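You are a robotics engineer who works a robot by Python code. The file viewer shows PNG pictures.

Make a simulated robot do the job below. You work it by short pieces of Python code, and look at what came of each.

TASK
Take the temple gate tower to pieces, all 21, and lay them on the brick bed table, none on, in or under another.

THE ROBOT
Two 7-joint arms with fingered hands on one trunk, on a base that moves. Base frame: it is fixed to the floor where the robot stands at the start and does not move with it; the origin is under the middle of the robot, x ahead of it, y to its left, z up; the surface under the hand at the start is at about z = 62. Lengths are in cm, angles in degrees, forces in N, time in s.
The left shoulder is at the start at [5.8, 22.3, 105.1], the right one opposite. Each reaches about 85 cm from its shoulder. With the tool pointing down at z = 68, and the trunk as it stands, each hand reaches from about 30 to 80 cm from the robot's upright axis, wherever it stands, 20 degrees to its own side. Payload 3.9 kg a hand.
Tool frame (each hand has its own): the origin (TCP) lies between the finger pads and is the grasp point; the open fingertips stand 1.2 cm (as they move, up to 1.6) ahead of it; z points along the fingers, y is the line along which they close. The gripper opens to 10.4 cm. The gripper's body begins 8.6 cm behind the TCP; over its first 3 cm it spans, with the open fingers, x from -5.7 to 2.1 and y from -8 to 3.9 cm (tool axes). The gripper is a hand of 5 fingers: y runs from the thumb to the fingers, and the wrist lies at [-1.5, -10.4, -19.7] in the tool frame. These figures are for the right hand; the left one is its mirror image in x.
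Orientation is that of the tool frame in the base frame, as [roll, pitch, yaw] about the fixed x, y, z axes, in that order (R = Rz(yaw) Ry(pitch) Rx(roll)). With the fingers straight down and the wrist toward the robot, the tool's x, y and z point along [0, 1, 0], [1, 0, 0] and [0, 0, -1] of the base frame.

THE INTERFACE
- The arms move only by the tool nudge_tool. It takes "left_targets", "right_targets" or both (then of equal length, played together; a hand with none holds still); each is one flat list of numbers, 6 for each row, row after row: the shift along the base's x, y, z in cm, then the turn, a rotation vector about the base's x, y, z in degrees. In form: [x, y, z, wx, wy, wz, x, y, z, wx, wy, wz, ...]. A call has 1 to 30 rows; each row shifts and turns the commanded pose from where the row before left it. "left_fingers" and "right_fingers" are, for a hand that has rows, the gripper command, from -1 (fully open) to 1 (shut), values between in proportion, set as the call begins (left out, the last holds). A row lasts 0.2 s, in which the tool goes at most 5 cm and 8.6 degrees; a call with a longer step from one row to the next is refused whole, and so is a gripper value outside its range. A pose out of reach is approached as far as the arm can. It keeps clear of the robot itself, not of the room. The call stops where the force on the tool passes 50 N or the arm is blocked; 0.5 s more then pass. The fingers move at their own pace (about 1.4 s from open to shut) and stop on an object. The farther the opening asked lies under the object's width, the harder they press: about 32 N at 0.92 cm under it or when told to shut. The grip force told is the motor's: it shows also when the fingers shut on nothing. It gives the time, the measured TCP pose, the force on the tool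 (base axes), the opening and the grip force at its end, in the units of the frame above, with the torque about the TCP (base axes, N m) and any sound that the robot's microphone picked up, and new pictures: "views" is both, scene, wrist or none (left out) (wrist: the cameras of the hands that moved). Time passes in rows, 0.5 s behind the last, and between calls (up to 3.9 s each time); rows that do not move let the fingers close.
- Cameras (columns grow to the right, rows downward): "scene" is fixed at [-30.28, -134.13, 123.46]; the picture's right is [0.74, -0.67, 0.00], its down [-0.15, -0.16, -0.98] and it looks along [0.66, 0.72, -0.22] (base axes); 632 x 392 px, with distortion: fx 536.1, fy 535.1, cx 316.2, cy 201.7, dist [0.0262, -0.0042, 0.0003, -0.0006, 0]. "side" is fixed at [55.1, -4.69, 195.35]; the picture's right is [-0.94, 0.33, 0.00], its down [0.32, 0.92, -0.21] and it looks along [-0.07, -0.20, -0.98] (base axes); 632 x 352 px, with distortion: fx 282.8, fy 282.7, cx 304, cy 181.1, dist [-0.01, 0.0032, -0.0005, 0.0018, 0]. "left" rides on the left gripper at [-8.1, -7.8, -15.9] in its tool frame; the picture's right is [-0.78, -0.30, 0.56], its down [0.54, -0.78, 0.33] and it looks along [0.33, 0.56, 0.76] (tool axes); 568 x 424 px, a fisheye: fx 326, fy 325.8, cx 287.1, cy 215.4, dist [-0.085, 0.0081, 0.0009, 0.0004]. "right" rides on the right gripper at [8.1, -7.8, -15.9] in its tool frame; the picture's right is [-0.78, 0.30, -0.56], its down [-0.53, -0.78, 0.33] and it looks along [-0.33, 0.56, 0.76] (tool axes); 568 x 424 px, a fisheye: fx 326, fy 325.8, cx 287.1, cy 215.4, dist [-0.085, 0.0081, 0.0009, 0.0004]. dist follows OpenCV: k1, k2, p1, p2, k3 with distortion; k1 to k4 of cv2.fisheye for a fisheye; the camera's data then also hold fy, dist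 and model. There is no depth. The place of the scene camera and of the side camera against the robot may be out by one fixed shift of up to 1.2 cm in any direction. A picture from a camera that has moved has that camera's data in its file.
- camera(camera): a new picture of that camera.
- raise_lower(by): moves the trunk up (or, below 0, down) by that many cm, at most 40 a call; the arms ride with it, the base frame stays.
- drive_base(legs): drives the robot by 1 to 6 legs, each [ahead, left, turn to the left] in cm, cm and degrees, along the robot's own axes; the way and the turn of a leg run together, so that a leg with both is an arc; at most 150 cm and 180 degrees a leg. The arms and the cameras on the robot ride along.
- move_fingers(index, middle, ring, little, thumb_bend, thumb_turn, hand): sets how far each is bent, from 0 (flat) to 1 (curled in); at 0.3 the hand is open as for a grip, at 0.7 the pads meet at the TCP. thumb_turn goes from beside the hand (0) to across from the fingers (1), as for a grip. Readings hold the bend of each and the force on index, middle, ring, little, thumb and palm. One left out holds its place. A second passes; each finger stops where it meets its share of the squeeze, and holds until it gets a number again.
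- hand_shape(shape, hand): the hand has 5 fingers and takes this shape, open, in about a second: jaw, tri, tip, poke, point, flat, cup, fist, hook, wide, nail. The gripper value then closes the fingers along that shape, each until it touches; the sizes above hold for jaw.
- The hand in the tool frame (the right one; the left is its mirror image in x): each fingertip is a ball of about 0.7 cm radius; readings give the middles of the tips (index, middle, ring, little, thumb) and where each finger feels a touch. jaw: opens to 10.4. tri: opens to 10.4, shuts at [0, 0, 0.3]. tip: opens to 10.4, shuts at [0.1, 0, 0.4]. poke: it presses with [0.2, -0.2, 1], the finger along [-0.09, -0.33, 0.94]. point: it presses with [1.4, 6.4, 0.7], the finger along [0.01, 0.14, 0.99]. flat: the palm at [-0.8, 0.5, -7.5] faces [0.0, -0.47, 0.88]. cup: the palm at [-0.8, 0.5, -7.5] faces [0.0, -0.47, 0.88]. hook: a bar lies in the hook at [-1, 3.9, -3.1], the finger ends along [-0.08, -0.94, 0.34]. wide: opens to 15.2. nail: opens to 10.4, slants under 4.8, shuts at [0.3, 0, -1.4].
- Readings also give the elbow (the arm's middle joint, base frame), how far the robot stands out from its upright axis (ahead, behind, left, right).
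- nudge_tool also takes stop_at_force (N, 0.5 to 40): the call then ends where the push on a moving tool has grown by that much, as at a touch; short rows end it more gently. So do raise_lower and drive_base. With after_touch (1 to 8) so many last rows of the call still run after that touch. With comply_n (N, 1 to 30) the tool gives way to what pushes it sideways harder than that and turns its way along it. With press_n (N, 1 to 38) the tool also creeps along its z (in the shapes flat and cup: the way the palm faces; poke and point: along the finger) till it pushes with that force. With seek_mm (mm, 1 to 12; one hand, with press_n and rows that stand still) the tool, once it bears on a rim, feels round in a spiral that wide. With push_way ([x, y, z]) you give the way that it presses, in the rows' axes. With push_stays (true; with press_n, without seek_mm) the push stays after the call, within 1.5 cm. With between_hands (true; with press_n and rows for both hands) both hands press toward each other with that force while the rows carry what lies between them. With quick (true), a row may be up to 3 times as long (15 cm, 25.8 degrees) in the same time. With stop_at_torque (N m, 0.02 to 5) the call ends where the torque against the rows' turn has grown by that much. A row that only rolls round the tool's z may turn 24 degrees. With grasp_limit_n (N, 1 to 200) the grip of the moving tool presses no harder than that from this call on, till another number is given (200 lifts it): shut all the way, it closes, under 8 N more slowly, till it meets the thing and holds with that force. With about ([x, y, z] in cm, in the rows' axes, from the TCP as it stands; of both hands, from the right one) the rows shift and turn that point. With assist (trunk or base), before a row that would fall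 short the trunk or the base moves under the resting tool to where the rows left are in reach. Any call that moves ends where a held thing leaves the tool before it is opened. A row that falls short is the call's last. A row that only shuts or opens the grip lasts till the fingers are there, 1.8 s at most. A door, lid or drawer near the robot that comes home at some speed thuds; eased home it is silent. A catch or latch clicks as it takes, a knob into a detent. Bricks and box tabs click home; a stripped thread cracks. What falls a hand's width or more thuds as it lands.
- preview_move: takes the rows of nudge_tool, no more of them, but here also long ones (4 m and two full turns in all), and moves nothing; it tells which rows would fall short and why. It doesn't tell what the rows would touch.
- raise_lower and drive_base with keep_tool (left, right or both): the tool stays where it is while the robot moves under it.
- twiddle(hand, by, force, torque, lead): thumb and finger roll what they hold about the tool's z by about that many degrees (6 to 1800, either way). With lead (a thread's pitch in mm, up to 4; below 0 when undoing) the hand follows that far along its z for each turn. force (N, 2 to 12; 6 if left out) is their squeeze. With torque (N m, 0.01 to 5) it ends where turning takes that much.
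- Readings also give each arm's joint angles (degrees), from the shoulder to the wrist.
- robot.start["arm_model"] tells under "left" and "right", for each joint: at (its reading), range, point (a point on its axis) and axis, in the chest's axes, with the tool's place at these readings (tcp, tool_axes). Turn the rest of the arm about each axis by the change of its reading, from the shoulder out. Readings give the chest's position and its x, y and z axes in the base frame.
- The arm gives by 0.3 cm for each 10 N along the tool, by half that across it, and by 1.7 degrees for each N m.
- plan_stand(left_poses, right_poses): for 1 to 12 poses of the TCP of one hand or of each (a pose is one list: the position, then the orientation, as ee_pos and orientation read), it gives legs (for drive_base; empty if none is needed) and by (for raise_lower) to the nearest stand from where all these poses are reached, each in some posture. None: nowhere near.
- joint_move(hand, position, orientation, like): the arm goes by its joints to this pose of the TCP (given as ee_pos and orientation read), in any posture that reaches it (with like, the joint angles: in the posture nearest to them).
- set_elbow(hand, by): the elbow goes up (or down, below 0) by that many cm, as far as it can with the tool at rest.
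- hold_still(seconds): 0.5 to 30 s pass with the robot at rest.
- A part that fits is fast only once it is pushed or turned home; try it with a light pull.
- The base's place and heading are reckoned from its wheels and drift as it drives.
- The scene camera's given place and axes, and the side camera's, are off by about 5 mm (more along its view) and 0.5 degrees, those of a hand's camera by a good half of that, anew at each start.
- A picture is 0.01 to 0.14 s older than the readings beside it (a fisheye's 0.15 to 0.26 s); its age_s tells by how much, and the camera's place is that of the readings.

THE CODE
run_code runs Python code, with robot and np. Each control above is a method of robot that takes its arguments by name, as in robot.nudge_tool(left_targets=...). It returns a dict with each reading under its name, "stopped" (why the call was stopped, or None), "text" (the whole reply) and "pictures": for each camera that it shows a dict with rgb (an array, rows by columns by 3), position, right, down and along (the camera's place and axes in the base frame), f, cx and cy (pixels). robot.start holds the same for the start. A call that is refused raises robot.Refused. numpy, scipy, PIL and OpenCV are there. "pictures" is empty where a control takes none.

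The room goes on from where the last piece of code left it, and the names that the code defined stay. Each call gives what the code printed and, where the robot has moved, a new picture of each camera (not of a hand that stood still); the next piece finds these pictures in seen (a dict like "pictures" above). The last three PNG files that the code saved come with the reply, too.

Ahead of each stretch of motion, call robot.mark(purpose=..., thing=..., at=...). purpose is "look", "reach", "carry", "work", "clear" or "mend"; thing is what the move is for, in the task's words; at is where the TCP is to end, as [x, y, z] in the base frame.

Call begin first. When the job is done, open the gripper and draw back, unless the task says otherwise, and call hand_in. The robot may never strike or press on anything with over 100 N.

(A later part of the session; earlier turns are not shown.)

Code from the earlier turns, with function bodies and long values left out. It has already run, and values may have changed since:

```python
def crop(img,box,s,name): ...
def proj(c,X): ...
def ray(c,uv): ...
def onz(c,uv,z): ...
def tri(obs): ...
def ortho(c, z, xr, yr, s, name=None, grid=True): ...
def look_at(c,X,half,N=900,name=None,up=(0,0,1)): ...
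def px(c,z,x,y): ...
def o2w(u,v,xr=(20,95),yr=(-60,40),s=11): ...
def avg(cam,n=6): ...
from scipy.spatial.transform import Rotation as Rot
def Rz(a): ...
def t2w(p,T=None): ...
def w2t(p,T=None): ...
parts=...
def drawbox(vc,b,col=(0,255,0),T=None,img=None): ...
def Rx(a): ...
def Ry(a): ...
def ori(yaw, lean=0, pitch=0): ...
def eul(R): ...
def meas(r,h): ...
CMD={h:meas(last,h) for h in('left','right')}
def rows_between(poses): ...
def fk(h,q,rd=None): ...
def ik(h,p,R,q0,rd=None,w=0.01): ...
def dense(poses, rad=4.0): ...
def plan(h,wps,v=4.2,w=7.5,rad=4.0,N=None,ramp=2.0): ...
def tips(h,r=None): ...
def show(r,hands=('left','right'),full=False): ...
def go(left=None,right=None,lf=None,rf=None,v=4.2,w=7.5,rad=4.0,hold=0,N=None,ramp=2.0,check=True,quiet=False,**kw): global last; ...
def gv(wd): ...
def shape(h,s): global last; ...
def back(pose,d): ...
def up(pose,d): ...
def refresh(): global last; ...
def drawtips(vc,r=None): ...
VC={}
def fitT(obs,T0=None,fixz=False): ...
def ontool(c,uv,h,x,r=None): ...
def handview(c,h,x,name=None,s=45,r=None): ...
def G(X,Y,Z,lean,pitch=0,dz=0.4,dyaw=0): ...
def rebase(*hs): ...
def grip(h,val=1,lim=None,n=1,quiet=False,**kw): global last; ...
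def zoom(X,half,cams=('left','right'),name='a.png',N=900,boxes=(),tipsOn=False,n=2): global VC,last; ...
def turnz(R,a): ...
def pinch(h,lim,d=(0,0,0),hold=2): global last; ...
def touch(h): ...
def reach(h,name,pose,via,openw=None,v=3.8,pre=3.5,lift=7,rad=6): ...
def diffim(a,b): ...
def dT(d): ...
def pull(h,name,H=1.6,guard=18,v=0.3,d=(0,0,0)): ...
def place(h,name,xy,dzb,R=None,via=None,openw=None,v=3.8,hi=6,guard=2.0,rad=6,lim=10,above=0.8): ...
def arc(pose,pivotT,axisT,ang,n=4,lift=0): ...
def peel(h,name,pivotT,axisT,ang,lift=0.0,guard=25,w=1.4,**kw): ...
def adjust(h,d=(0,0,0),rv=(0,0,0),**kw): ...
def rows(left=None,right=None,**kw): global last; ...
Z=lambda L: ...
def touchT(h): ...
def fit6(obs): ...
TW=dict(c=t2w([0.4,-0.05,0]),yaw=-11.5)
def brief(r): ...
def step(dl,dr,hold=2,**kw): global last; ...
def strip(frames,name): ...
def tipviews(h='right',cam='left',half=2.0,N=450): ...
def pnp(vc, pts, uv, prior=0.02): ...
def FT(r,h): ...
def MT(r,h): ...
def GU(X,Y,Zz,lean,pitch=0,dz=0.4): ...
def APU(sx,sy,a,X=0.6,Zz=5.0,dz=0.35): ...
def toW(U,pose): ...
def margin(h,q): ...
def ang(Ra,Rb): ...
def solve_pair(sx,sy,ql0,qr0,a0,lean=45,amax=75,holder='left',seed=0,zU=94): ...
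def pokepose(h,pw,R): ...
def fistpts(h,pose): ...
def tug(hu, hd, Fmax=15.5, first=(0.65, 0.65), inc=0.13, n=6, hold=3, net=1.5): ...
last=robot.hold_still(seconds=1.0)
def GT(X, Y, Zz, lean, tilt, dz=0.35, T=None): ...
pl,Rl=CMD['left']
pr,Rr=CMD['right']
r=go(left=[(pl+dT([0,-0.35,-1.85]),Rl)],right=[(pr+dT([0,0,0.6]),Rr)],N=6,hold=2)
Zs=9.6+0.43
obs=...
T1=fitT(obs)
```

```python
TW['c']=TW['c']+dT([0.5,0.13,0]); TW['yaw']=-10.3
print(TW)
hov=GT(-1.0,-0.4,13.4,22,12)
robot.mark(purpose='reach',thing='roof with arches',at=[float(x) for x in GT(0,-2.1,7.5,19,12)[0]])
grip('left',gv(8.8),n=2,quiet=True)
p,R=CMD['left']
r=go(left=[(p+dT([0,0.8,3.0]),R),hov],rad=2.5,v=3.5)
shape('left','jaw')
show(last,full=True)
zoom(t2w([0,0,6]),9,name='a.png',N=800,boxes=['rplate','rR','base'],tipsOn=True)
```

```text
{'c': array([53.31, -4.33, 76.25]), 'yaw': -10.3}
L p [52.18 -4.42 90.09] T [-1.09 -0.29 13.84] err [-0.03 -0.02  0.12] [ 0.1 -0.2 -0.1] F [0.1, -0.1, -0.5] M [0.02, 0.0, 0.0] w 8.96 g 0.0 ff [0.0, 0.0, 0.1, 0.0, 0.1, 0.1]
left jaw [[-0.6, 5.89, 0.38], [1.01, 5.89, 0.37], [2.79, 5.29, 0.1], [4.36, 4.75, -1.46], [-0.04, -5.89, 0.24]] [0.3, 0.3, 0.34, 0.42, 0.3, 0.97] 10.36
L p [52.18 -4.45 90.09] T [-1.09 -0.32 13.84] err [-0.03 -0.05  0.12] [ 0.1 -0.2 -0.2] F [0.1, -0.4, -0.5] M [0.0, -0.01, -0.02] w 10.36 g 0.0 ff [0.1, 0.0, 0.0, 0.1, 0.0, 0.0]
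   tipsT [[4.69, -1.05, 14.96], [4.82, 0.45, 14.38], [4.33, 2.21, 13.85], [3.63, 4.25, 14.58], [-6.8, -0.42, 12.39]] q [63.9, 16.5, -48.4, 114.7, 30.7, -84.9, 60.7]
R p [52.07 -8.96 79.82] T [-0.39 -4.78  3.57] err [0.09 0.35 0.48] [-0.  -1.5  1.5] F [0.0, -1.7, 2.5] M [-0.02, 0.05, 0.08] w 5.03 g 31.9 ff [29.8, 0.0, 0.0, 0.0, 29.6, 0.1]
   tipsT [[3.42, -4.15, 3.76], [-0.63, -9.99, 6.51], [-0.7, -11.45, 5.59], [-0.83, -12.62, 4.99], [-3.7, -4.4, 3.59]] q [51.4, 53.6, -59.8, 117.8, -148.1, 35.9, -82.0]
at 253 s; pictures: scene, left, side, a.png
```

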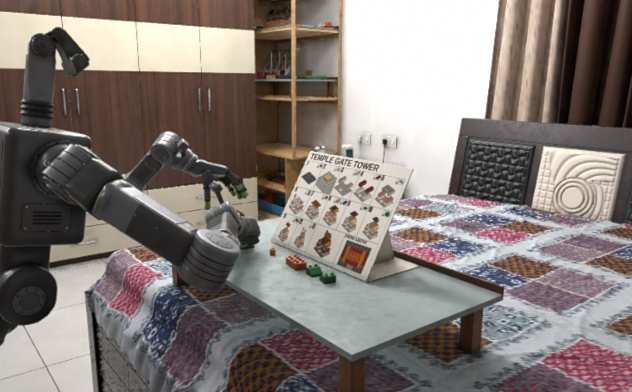

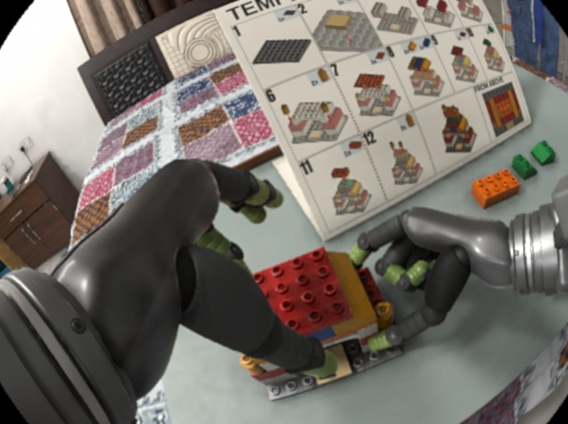

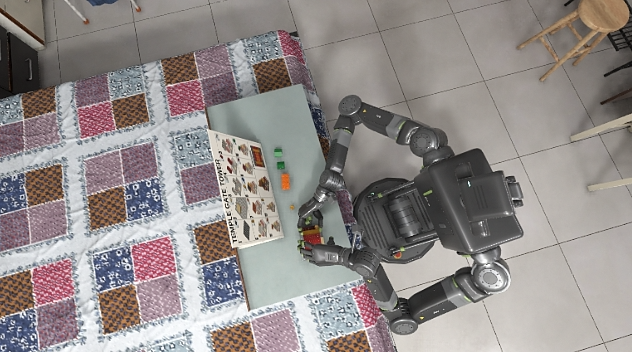

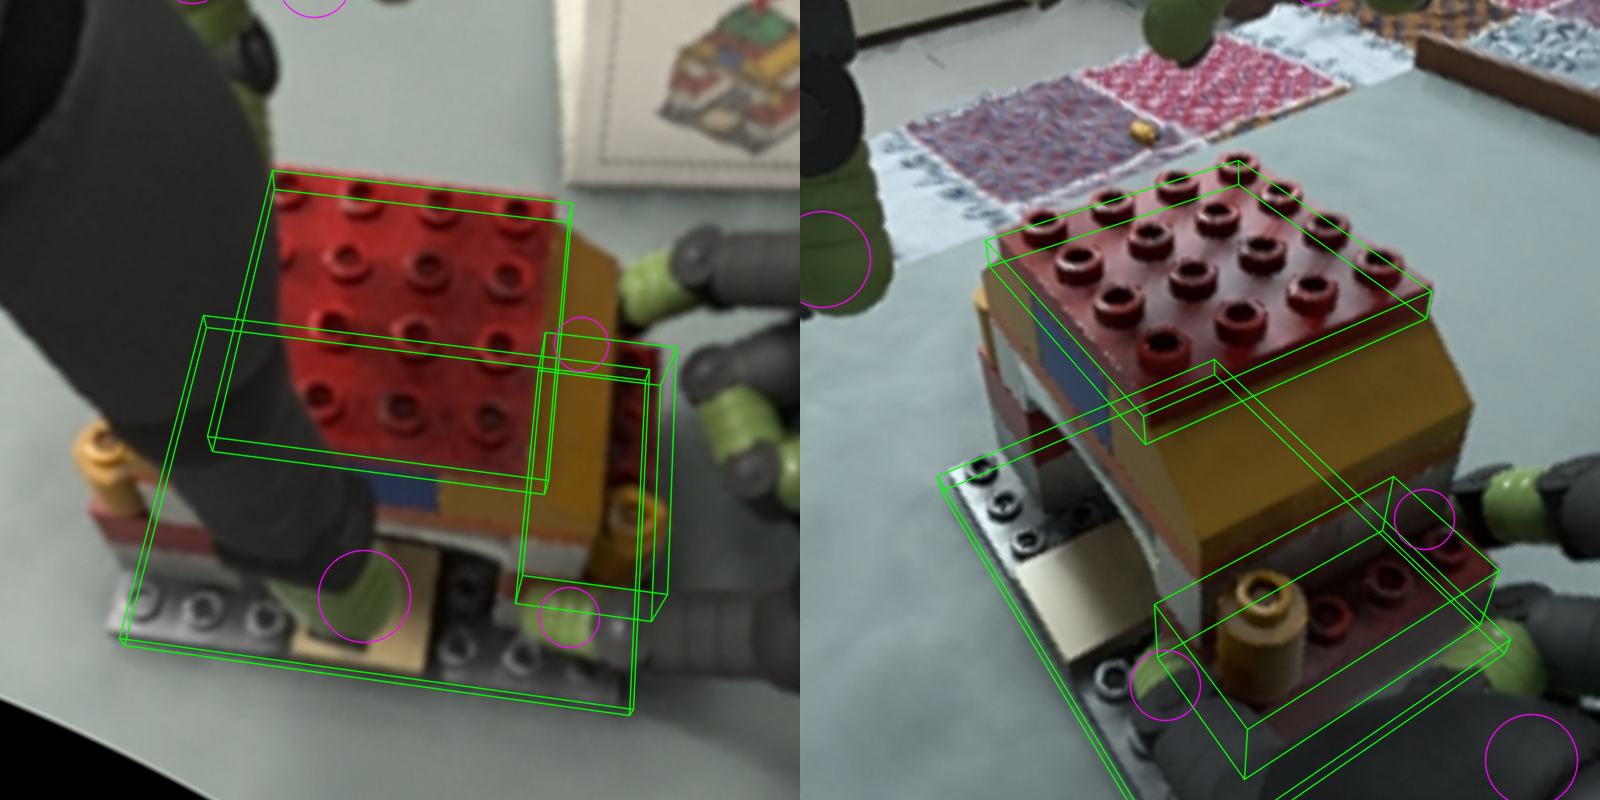

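```python
PL=GT(0,-1.9,7.6,19,12)
for t in ([-0.6,3.8,0.8],[1.05,3.8,0.8],[2.8,3.8,0.4],[4.3,3.8,-1.2],[0,-3.8,0.6]): print(w2t(PL[1]@np.array(t)+PL[0]))
r=go(left=[(PL[0]+[0,0,2.5],PL[1]),PL],lf=gv(8.6),rad=2,v=3.0,hold=1)
show(last,('left',),True)
zoom(t2w([0,0,6]),9,name='a.png',N=800,boxes=['rplate','rR'],tipsOn=True)
```

```text
[ 3.76 -2.61  8.16]
[ 3.88 -1.05  7.64]
[3.92 0.73 7.45]
[3.7  2.67 8.45]
[-3.67 -1.98  6.58]
L p [52.64 -6.11 84.3 ] T [-0.34 -1.87  8.05] err [-0.28 -0.04  0.13] [ 0.3 -0.1 -0.3] F [-0.1, -0.1, 0.5] M [-0.02, -0.02, -0.01] w 8.58 g 0.2 ff [0.1, 0.0, 0.1, 0.1, 0.1, 0.0]
L p [52.64 -6.11 84.3 ] T [-0.34 -1.87  8.05] err [-0.28 -0.04  0.13] [ 0.3 -0.1 -0.3] F [-0.1, -0.1, 0.5] M [-0.02, -0.02, -0.01] w 8.58 g 0.2 ff [0.1, 0.0, 0.1, 0.1, 0.1, 0.0]
   tipsT [[4.51, -2.63, 8.95], [4.73, -0.93, 8.33], [4.84, 0.66, 8.24], [4.56, 2.58, 9.36], [-5.26, -1.9, 6.7]] q [59.7, 14.8, -53.8, 110.6, 23.1, -80.2, 60.4]
at 255 s; pictures: scene, left, side, a.png
```

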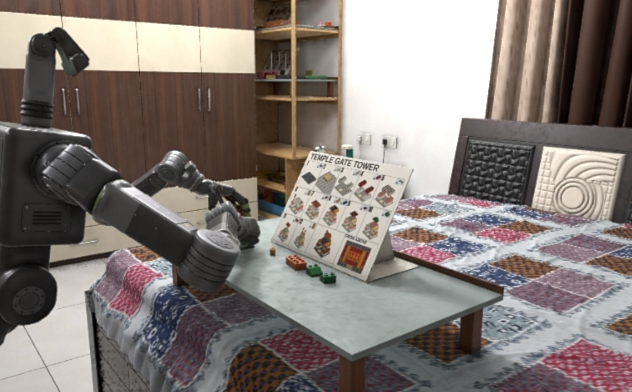

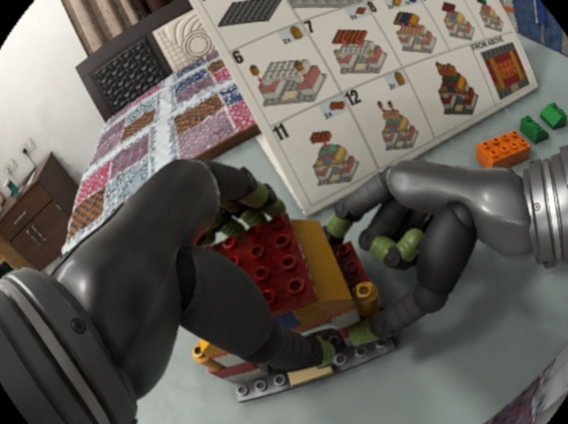

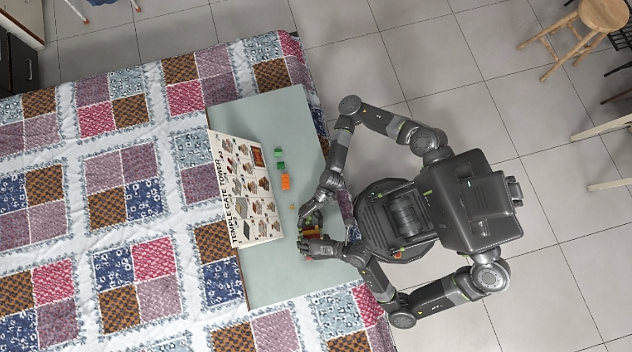

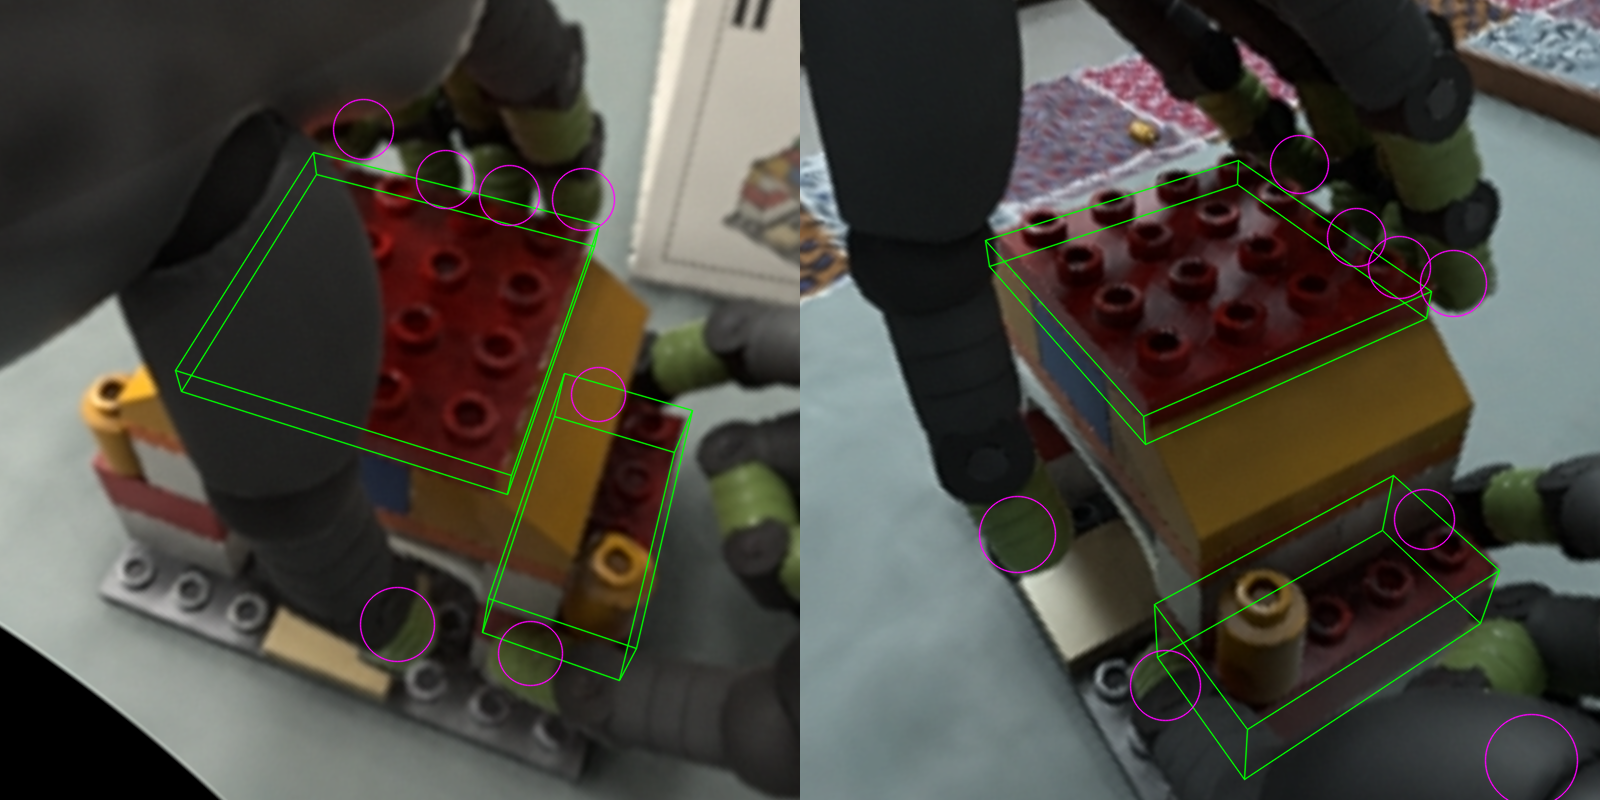

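```python
pinch('left',12,dT([0.3,0,-0.1]))
print(touchT('left'))
PR=G(0,-4.3,3.0,-56)
print(w2t(PR[0]),w2t(CMD['right'][0]))
pv=robot.preview_move(right_targets=rows_between(plan('right',[PR],3,7,2,3,2)))
print(pv['text'][:200])
for t in ([0.3,3.8,0.8],[0,-3.8,0.6]): print(w2t(PR[1]@np.array(t)+PR[0]))
print(np.array(last['right_fingertips']))
```

```text
L p [53.09 -6.15 84.28] T [ 0.11 -1.83  8.03] err [-0.13 -0.02  0.21] [ 0.3 -0.1 -0.5] F [2.5, 0.6, 0.9] M [0.04, 0.0, -0.02] w 6.29 g 0.0 ff [1.4, 0.4, 0.2, 1.4, 1.6, 0.0]
   tipsT [[3.66, -2.56, 8.62], [3.81, -1.01, 8.07], [3.99, 0.7, 7.93], [4.48, 2.57, 8.78], [-3.9, -1.97, 6.97]] q [59.8, 14.7, -53.8, 109.9, 23.2, -79.8, 60.1]
   touchT [[3.11, -2.51, 8.59], [3.24, -1.12, 8.05], None, [3.17, 3.13, 9.7], [-3.21, -2.01, 6.87]] t 256.0
[array([ 3.11, -2.51,  8.59]), array([ 3.24, -1.12,  8.05]), None, array([3.17, 3.13, 9.7 ]), array([-3.21, -2.01,  6.87])]
[-0.   -4.63  3.22] [-0.42 -5.14  3.09]
every row is in reach
right fingertips at the last pose, as now bent (base frame): [[56.3, -8.6, 79.9], [51.3, -13.8, 82.2], [51.0, -15.2, 81.2], [50.6, -16.3, 80.6], [49.2, -7.6, 79.8]]
[ 3.8  -3.8   3.03]
[-3.8  -4.13  2.89]
[[ 0.4   3.83  0.37]
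 [-0.86 -0.28 -5.92]
 [-2.47 -0.41 -6.51]
 [-3.66 -0.58 -7.07]
 [ 0.39 -3.34  0.31]]
at 256 s; pictures: scene, left, side
```

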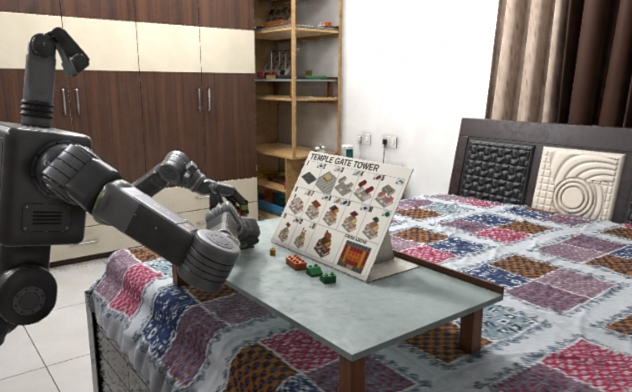

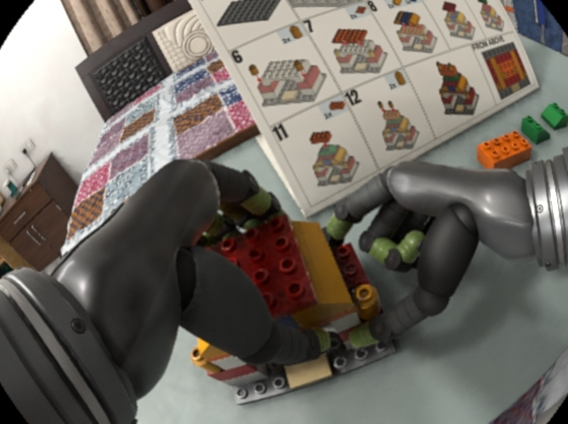

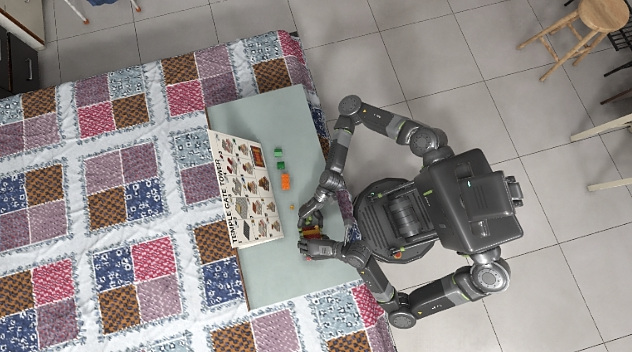

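```python
PR=GT(-0.05,-4.3,3.05,-56,-4)
for t in ([0.3,3.8,0.5],[0,-3.8,0.4]): print(w2t(PR[1]@np.array(t)+PR[0]))
robot.mark(purpose='reach',thing='right pillar',at=[float(x) for x in PR[0]])
grip('right',gv(7.4),n=2,quiet=True)
r=go(right=[PR],N=3,hold=1)
show(last,full=True)
zoom(t2w([0,-3,4]),7,name='a.png',N=800,boxes=['rR'],tipsOn=True)
```

```text
[ 3.75 -4.01  2.95]
[-3.84 -4.26  3.29]
R p [52.54 -8.57 79.63] T [ 0.   -4.31  3.38] err [0.09 0.27 0.13] [ 0.2 -1.4  1.4] F [-1.0, -0.3, -0.4] M [0.0, -0.05, -0.01] w 7.74 g 0.0 ff [0.1, 0.0, 0.0, 0.0, 0.0, 0.0]
L p [52.88 -6.12 84.28] T [-0.1  -1.84  8.03] err [-0.34  0.01  0.21] [ 0.3 -0.1  0.1] F [0.1, -0.2, 1.5] M [0.04, 0.11, -0.03] w 5.79 g 11.9 ff [5.9, 2.4, 1.6, 2.6, 11.9, 0.0]
   tipsT [[3.37, -2.47, 8.52], [3.36, -0.96, 7.98], [3.36, 0.83, 7.73], [4.14, 2.62, 8.64], [-4.04, -2.09, 6.98]] q [59.7, 14.6, -53.8, 110.1, 22.7, -80.0, 60.6]
R p [52.54 -8.57 79.63] T [ 0.   -4.31  3.38] err [0.09 0.27 0.13] [ 0.2 -1.4  1.4] F [-1.0, -0.3, -0.4] M [0.0, -0.05, -0.01] w 7.74 g 0.0 ff [0.1, 0.0, 0.0, 0.0, 0.0, 0.0]
   tipsT [[4.4, -3.92, 2.96], [-0.25, -8.72, 5.28], [-0.51, -10.29, 4.32], [-0.73, -11.56, 3.88], [-4.65, -4.17, 3.46]] q [51.9, 53.0, -60.2, 115.1, -142.8, 32.5, -82.0]
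at 259 s; pictures: scene, right, left, side, a.png
```

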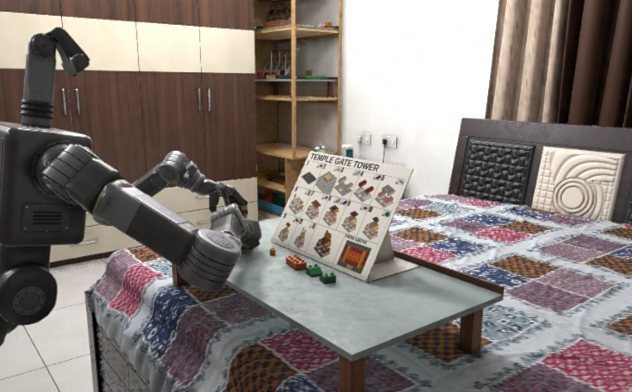

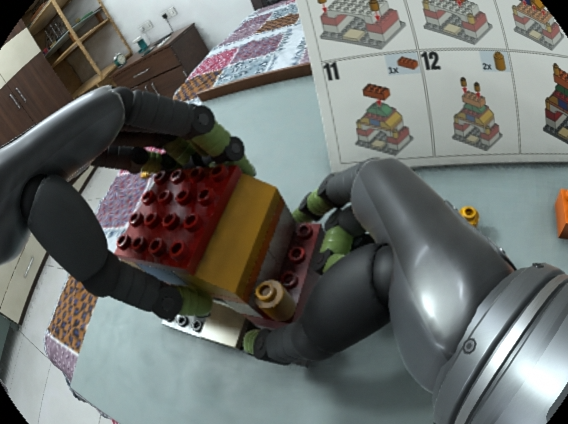

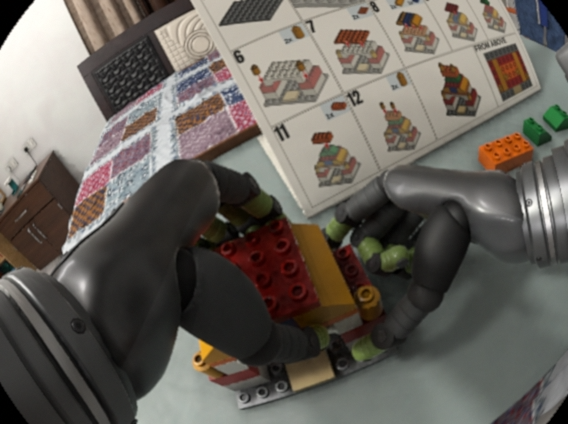

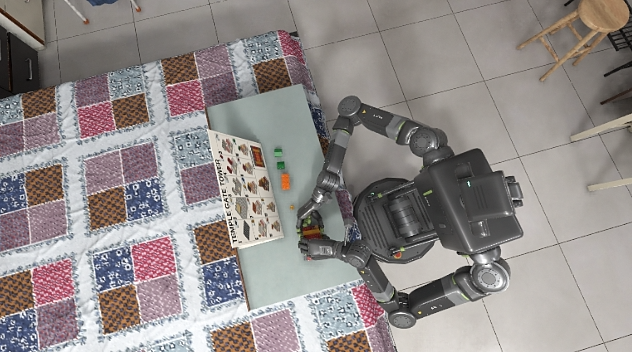

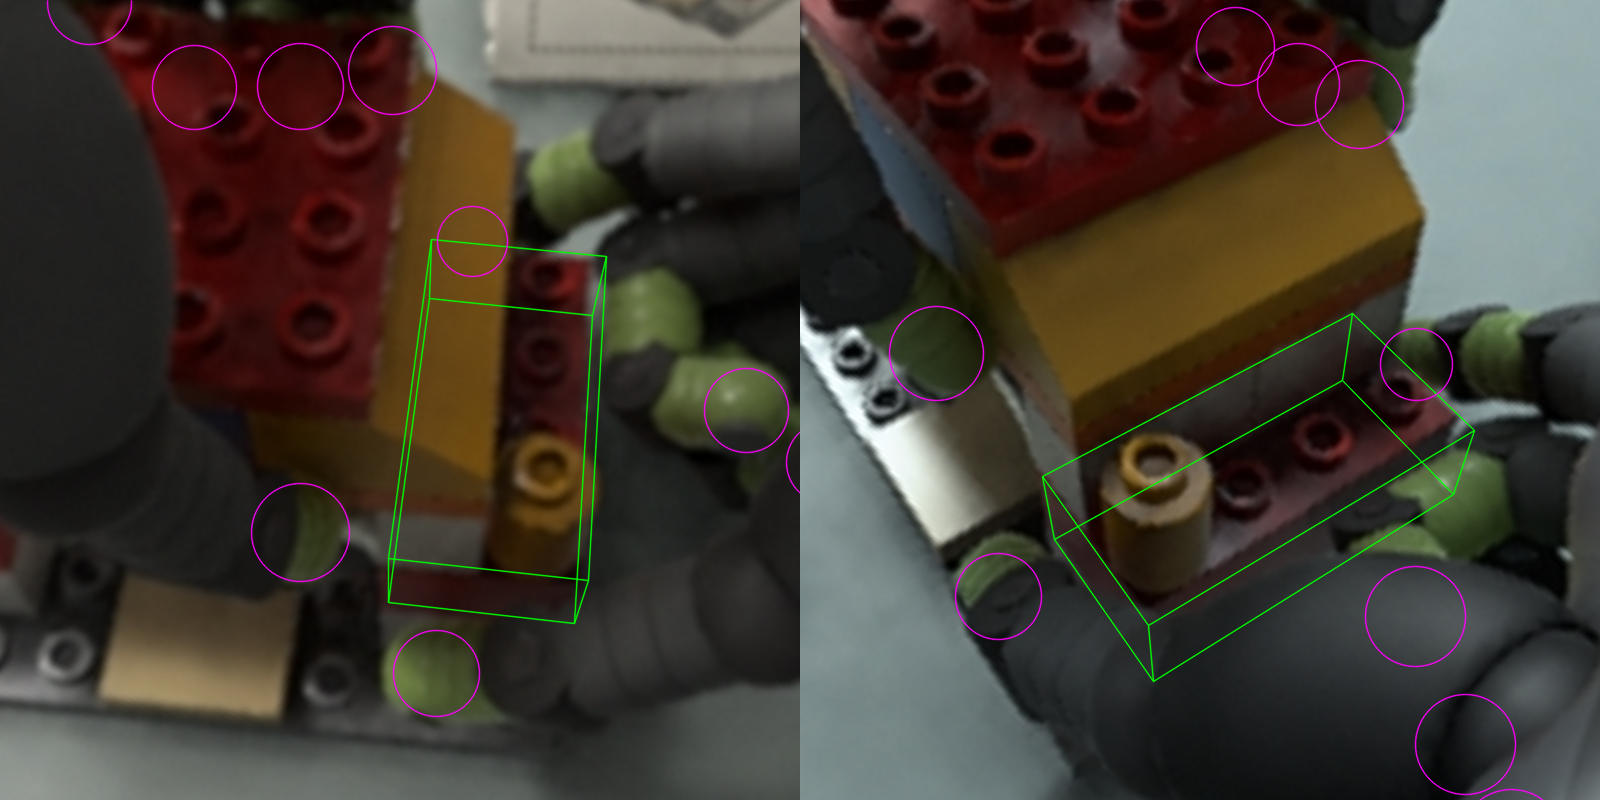

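```python
robot.mark(purpose='work',thing='roof with arches',at=[float(x) for x in CMD['left'][0]+[0,0,2]])
r=step((0,0,0),(-0.05,-0.3,0.0),hold=6,left_fingers=1.0,right_fingers=1.0,grasp_limit_n=200)
show(last,full=True); print(touchT('left'),touchT('right'))
for h in('left','right'): print(h,FT(r,h).round(1),MT(r,h).round())
```

```text
t 260.7  FL [-0.18, -0.17, 2.44] FR [-0.44, 0.64, 0.01] MR [0.0, -0.13, 0.14] ffR 30.5 32.6 Ri [ 3.3  -4.13  3.01] Rt [-3.85 -4.43  3.47] zR 3.59 Lt [-3.95 -2.02  6.9 ] Li [ 3.33 -2.49  8.49] 
L p [52.9  -6.13 84.26] T [-0.08 -1.85  8.01] err [-0.32 -0.    0.19] [ 0.1  0.  -0. ] F [0.6, -0.6, 2.8] M [0.08, 0.29, -0.03] w 5.01 g 31.7 ff [18.0, 9.6, 5.0, 0.7, 31.9, 0.0]
   tipsT [[3.33, -2.49, 8.49], [3.31, -0.91, 8.01], [3.31, 0.7, 7.81], [3.71, 2.55, 8.54], [-3.95, -2.02, 6.9]] q [59.8, 14.5, -53.7, 109.8, 23.1, -80.0, 60.5]
R p [52.24 -8.67 79.84] T [-0.28 -4.46  3.59] err [-0.11  0.45  0.34] [ 0.4 -1.6  1.4] F [-1.1, 1.1, 0.3] M [0.0, -0.13, 0.14] w 4.9 g 31.7 ff [30.5, 0.1, 0.1, 0.0, 32.6, 0.1]
   tipsT [[3.3, -4.13, 3.01], [-0.39, -9.45, 5.8], [-0.72, -11.01, 5.0], [-0.82, -12.05, 4.32], [-3.85, -4.43, 3.47]] q [51.7, 53.6, -60.2, 115.4, -142.7, 32.0, -82.2]
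[array([ 2.94, -2.51,  8.48]), array([ 2.85, -1.04,  8.02]), array([2.78, 0.83, 7.83]), array([2.87, 3.32, 9.78]), array([-3.47, -2.08,  7.04])] [array([ 3.03, -4.2 ,  3.09]), None, None, None, array([-3.44, -4.39,  3.52])]
left [-0.1 -0.2  2.4] [ 3. 30. -3.]
right [-0.5  0.6  0. ] [  2. -13.  14.]
at 261 s; pictures: scene, right, left, side
```

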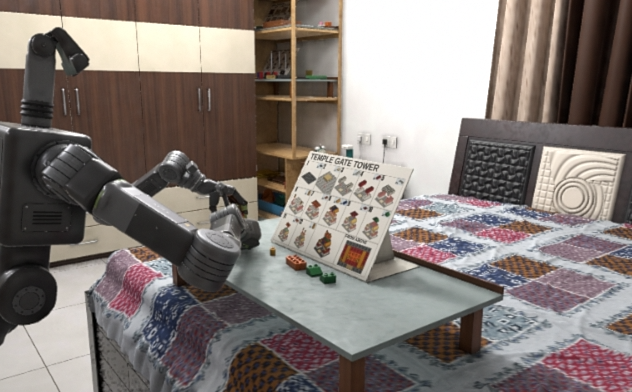

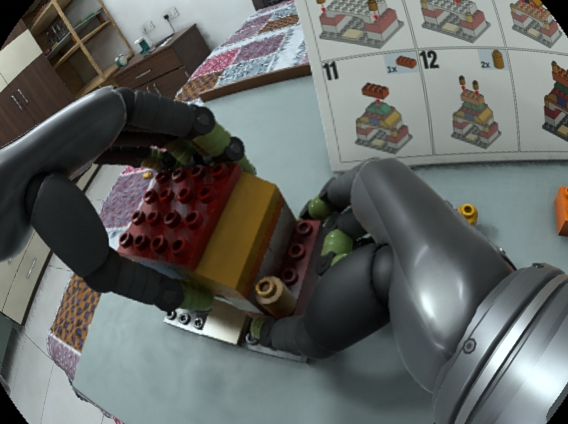

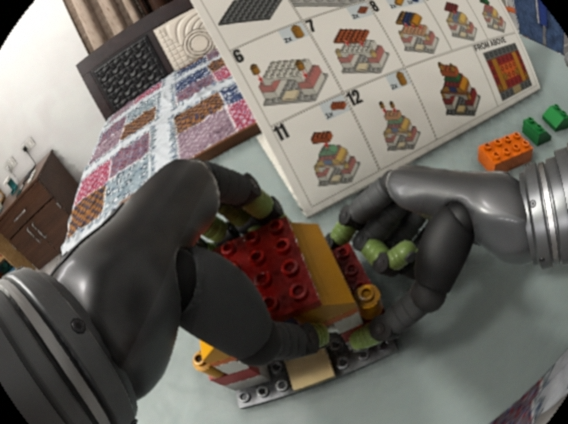

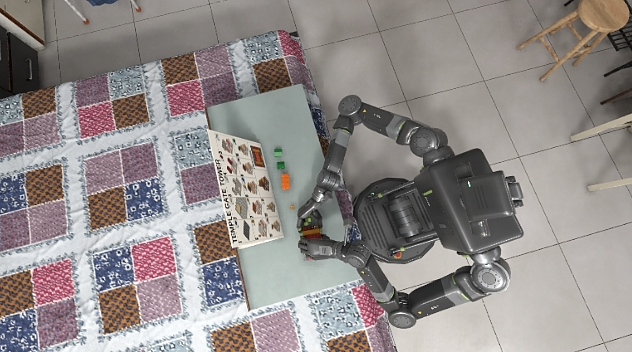

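```python
TW['c']=TW['c']+dT([-0.28,0,0])
def st2(dl,dr,hold=2,**kw):
    global last
    import io,contextlib
    with contextlib.redirect_stdout(io.StringIO()): r=step(dl,dr,hold,**kw)
    tl=w2t(tips('left',r)); tr=w2t(tips('right',r))
    print('t',r['t'],r.get('heard',''),r['stopped'] or '','| L F',FT(r,'left').round(1),'M',MT(r,'left').round(),'ff',r['left_finger forces'][:5],'| R F',FT(r,'right').round(1),'M',MT(r,'right').round(),'ff',r['right_finger forces'][0],r['right_finger forces'][4])
    print('      Li',tl[0],'Lm',tl[1],'Lt',tl[4],'Ri',tr[0],'Rt',tr[4])
    return r
r=st2((0,0,0.25,0,-2,0),(0,0,-0.45,0,1,0))
r=st2((-0.05,0,0.2,0,-2,0),(0,0,-0.3,0,0.5,0))
```

```text
t 261.9 pop  | L F [ 1.1 -1.2 -2.7] M [-5. 36.  5.] ff [17.7, 9.0, 4.3, 0.4, 31.2] | R F [-2.2  0.9  5.3] M [  1. -17.   0.] ff 30.6 31.8
      Li [ 3.84 -2.53  8.79] Lm [ 3.84 -0.95  8.3 ] Lt [-3.41 -2.03  7.01] Ri [ 3.9  -4.09  3.09] Rt [-3.2  -4.41  3.39]
t 262.6 pop  | L F [ 0.9 -0.6 -5.5] M [-4. 46.  1.] ff [17.7, 8.9, 4.5, 0.8, 32.0] | R F [-1.8 -0.1  9.3] M [  4. -21.  -1.] ff 30.7 31.8
      Li [ 3.54 -2.42  8.92] Lm [ 3.61 -0.93  8.5 ] Lt [-3.57 -1.97  6.97] Ri [ 3.96 -4.03  3.11] Rt [-3.24 -4.33  3.38]
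at 263 s; pictures: scene, left, side
```

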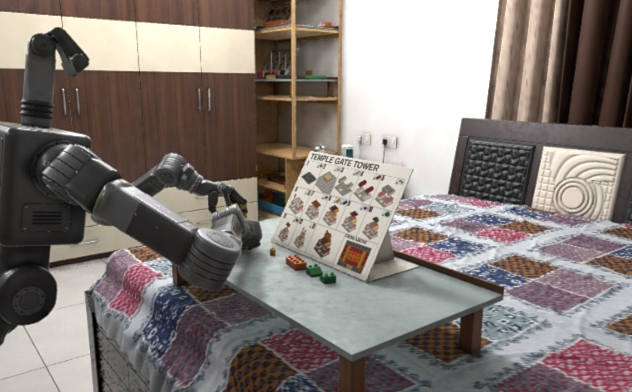

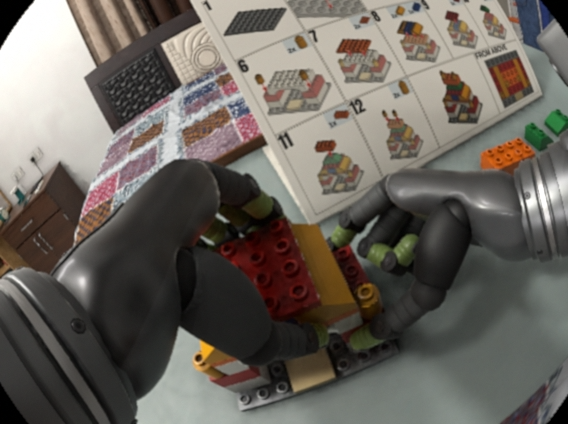

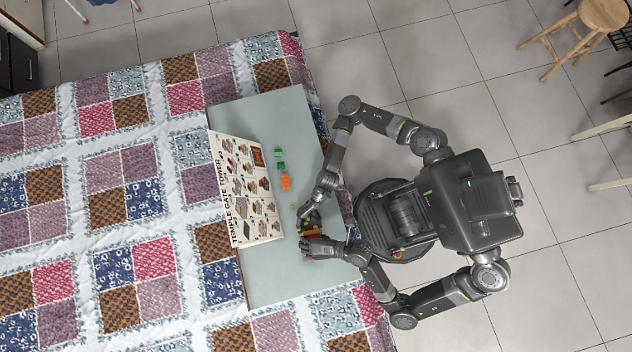

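```python
r=st2((-0.18,0,0.17,0,-3,0),(0,0,-0.15,0,0,0))
r=st2((-0.18,0,0.17,0,-3,0),(0,0,-0.1,0,0,0))
zoom(t2w([0.3,-3,5]),6,name='a.png',N=800)
```

```text
t 263.7   | L F [-1.5 -0.6  1.7] M [ 1. 14. -5.] ff [14.8, 7.8, 4.0, 1.8, 31.4] | R F [0.2 1.2 8.8] M [  3.  -3. -12.] ff 29.8 29.5
      Li [ 3.22 -2.73  9.73] Lm [ 3.45 -1.07  9.19] Lt [-3.43 -1.89  7.28] Ri [ 4.   -4.16  2.79] Rt [-3.1  -4.4   3.27]
t 264.5   | L F [-2.  -0.8  2.2] M [ 9. 19. -9.] ff [15.2, 7.8, 4.1, 2.1, 31.9] | R F [ 0.6 -0.2  7.7] M [-4. -3. -8.] ff 30.1 29.6
      Li [ 2.89 -2.63 10.02] Lm [ 3.05 -1.08  9.38] Lt [-3.57 -1.95  7.2 ] Ri [ 4.   -4.11  2.85] Rt [-3.06 -4.41  3.25]
at 265 s; pictures: scene, left, side, a.png
```

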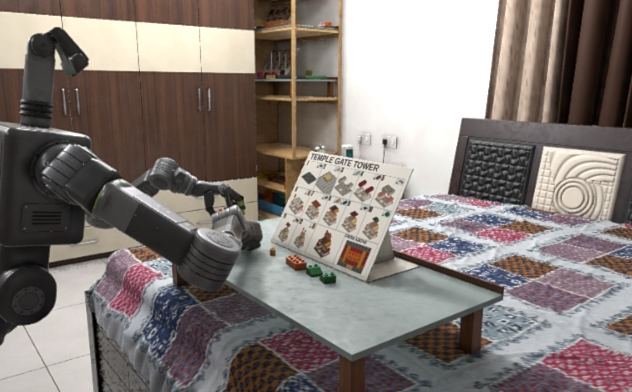

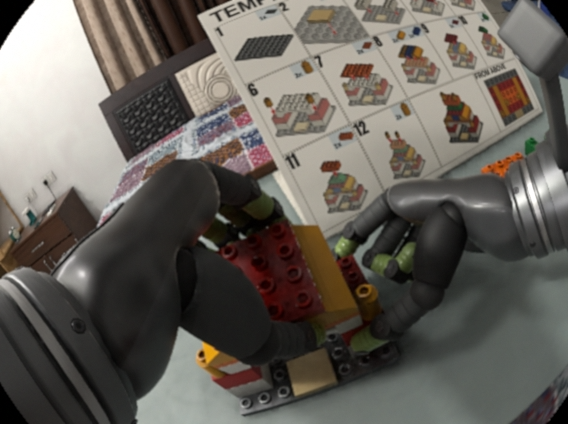

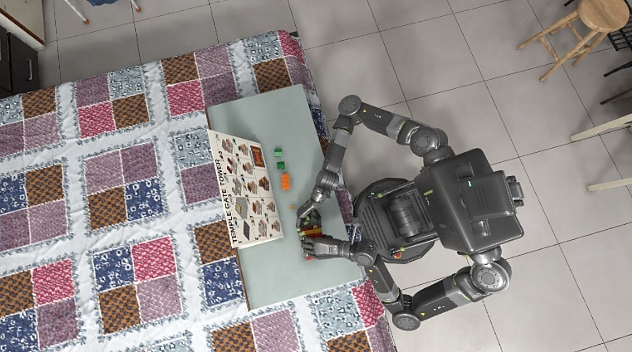

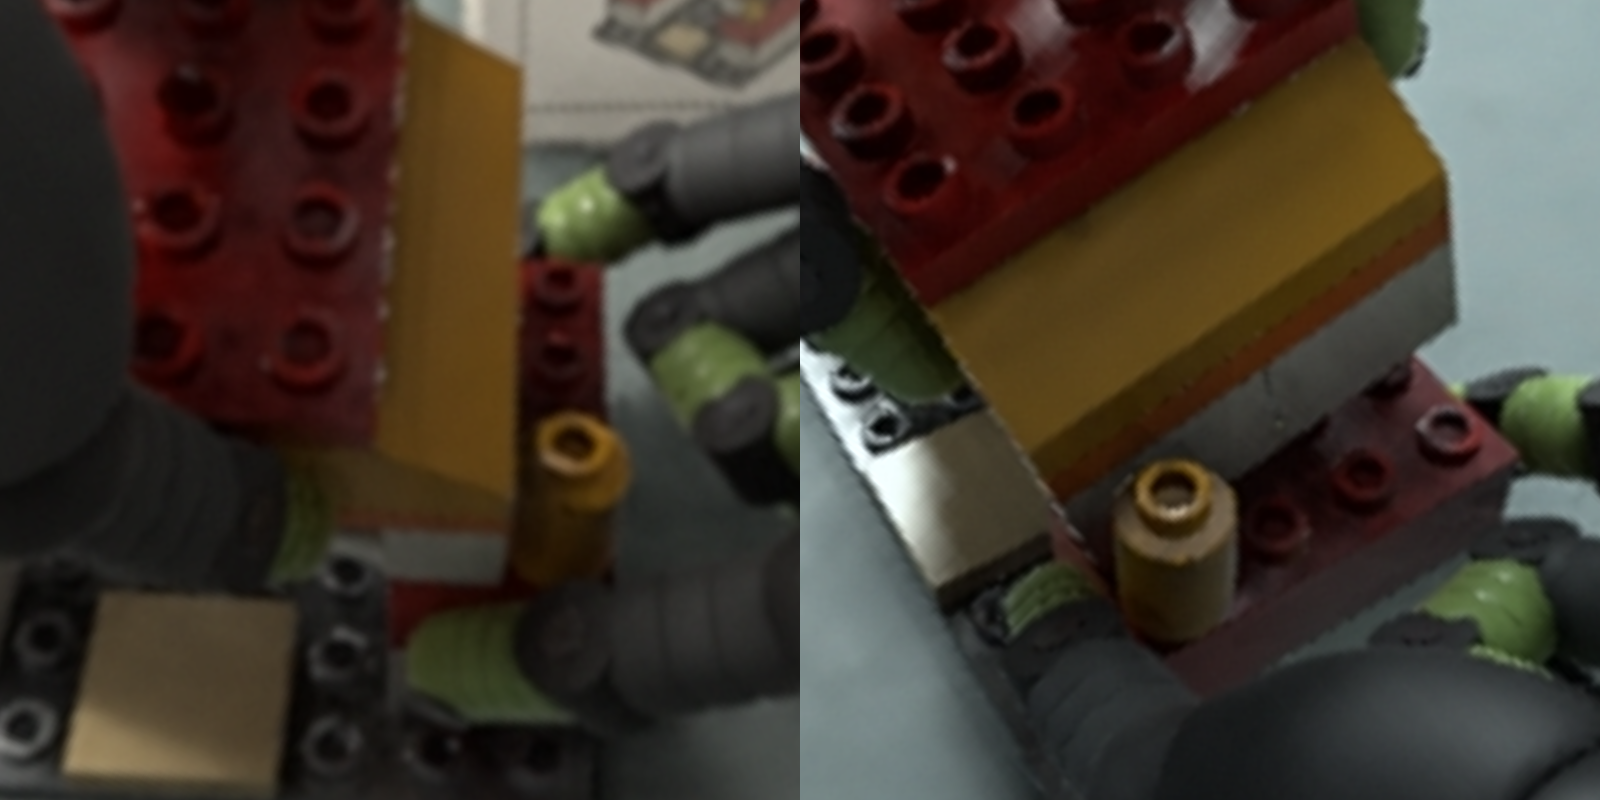

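```python
p,R=CMD['left']; print(w2t(p),w2t(meas(last,'left')[0]))
R2=Rot.from_rotvec(dT([0,12,0]),degrees=True).as_matrix()@R
Rm_=Rot.from_rotvec(dT([0,3,0]),degrees=True).as_matrix()@R
tgt=t2w([3.2+0.25,-1.85,8.0+1.0])
robot.mark(purpose='carry',thing='roof with arches',at=[float(x) for x in tgt])
r=go(left=[(p+[0,0,1.0],Rm_),(tgt,R2)],v=1.0,w=3,rad=0.6,hold=2)
show(last,full=True)
zoom(t2w([1.5,-2,5.5]),7,name='a.png',N=900)
```

```text
[ 0.1  -1.79  8.61] [-0.19 -1.89  8.9 ]
L p [55.96 -6.85 85.28] T [ 3.34 -2.01  9.03] err [-0.14 -0.13  0.03] [ 0.3 -0.  -0.2] F [-0.6, -0.9, -1.0] M [-0.03, 0.0, 0.0] w 4.64 g 32.1 ff [16.2, 8.1, 4.9, 2.1, 32.3, 0.0]
L p [55.96 -6.85 85.28] T [ 3.34 -2.01  9.03] err [-0.14 -0.13  0.03] [ 0.3 -0.  -0.2] F [-0.6, -0.9, -1.0] M [-0.03, 0.0, 0.0] w 4.64 g 32.1 ff [16.2, 8.1, 4.9, 2.1, 32.3, 0.0]
   tipsT [[6.59, -2.74, 9.47], [6.62, -1.2, 8.94], [6.57, 0.47, 8.73], [6.49, 2.48, 9.35], [-0.34, -2.18, 8.12]] q [64.0, 12.2, -52.7, 102.0, 27.3, -78.7, 57.6]
R p [52.64 -8.88 79.43] T [ 0.44 -4.6   3.18] err [0.29 0.24 0.93] [ 0.3 -2.5  1.4] F [3.1, 0.3, 8.9] M [-0.05, -0.32, 0.0] w 4.8 g 32.1 ff [29.4, 0.0, 0.1, 0.1, 26.7, 0.1]
   tipsT [[4.41, -4.35, 2.74], [0.51, -9.94, 5.67], [0.21, -11.45, 4.68], [0.09, -12.48, 4.02], [-2.68, -4.38, 3.33]] q [52.1, 53.5, -60.6, 114.2, -141.3, 31.2, -83.0]
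at 267 s; pictures: scene, left, side, a.png
```

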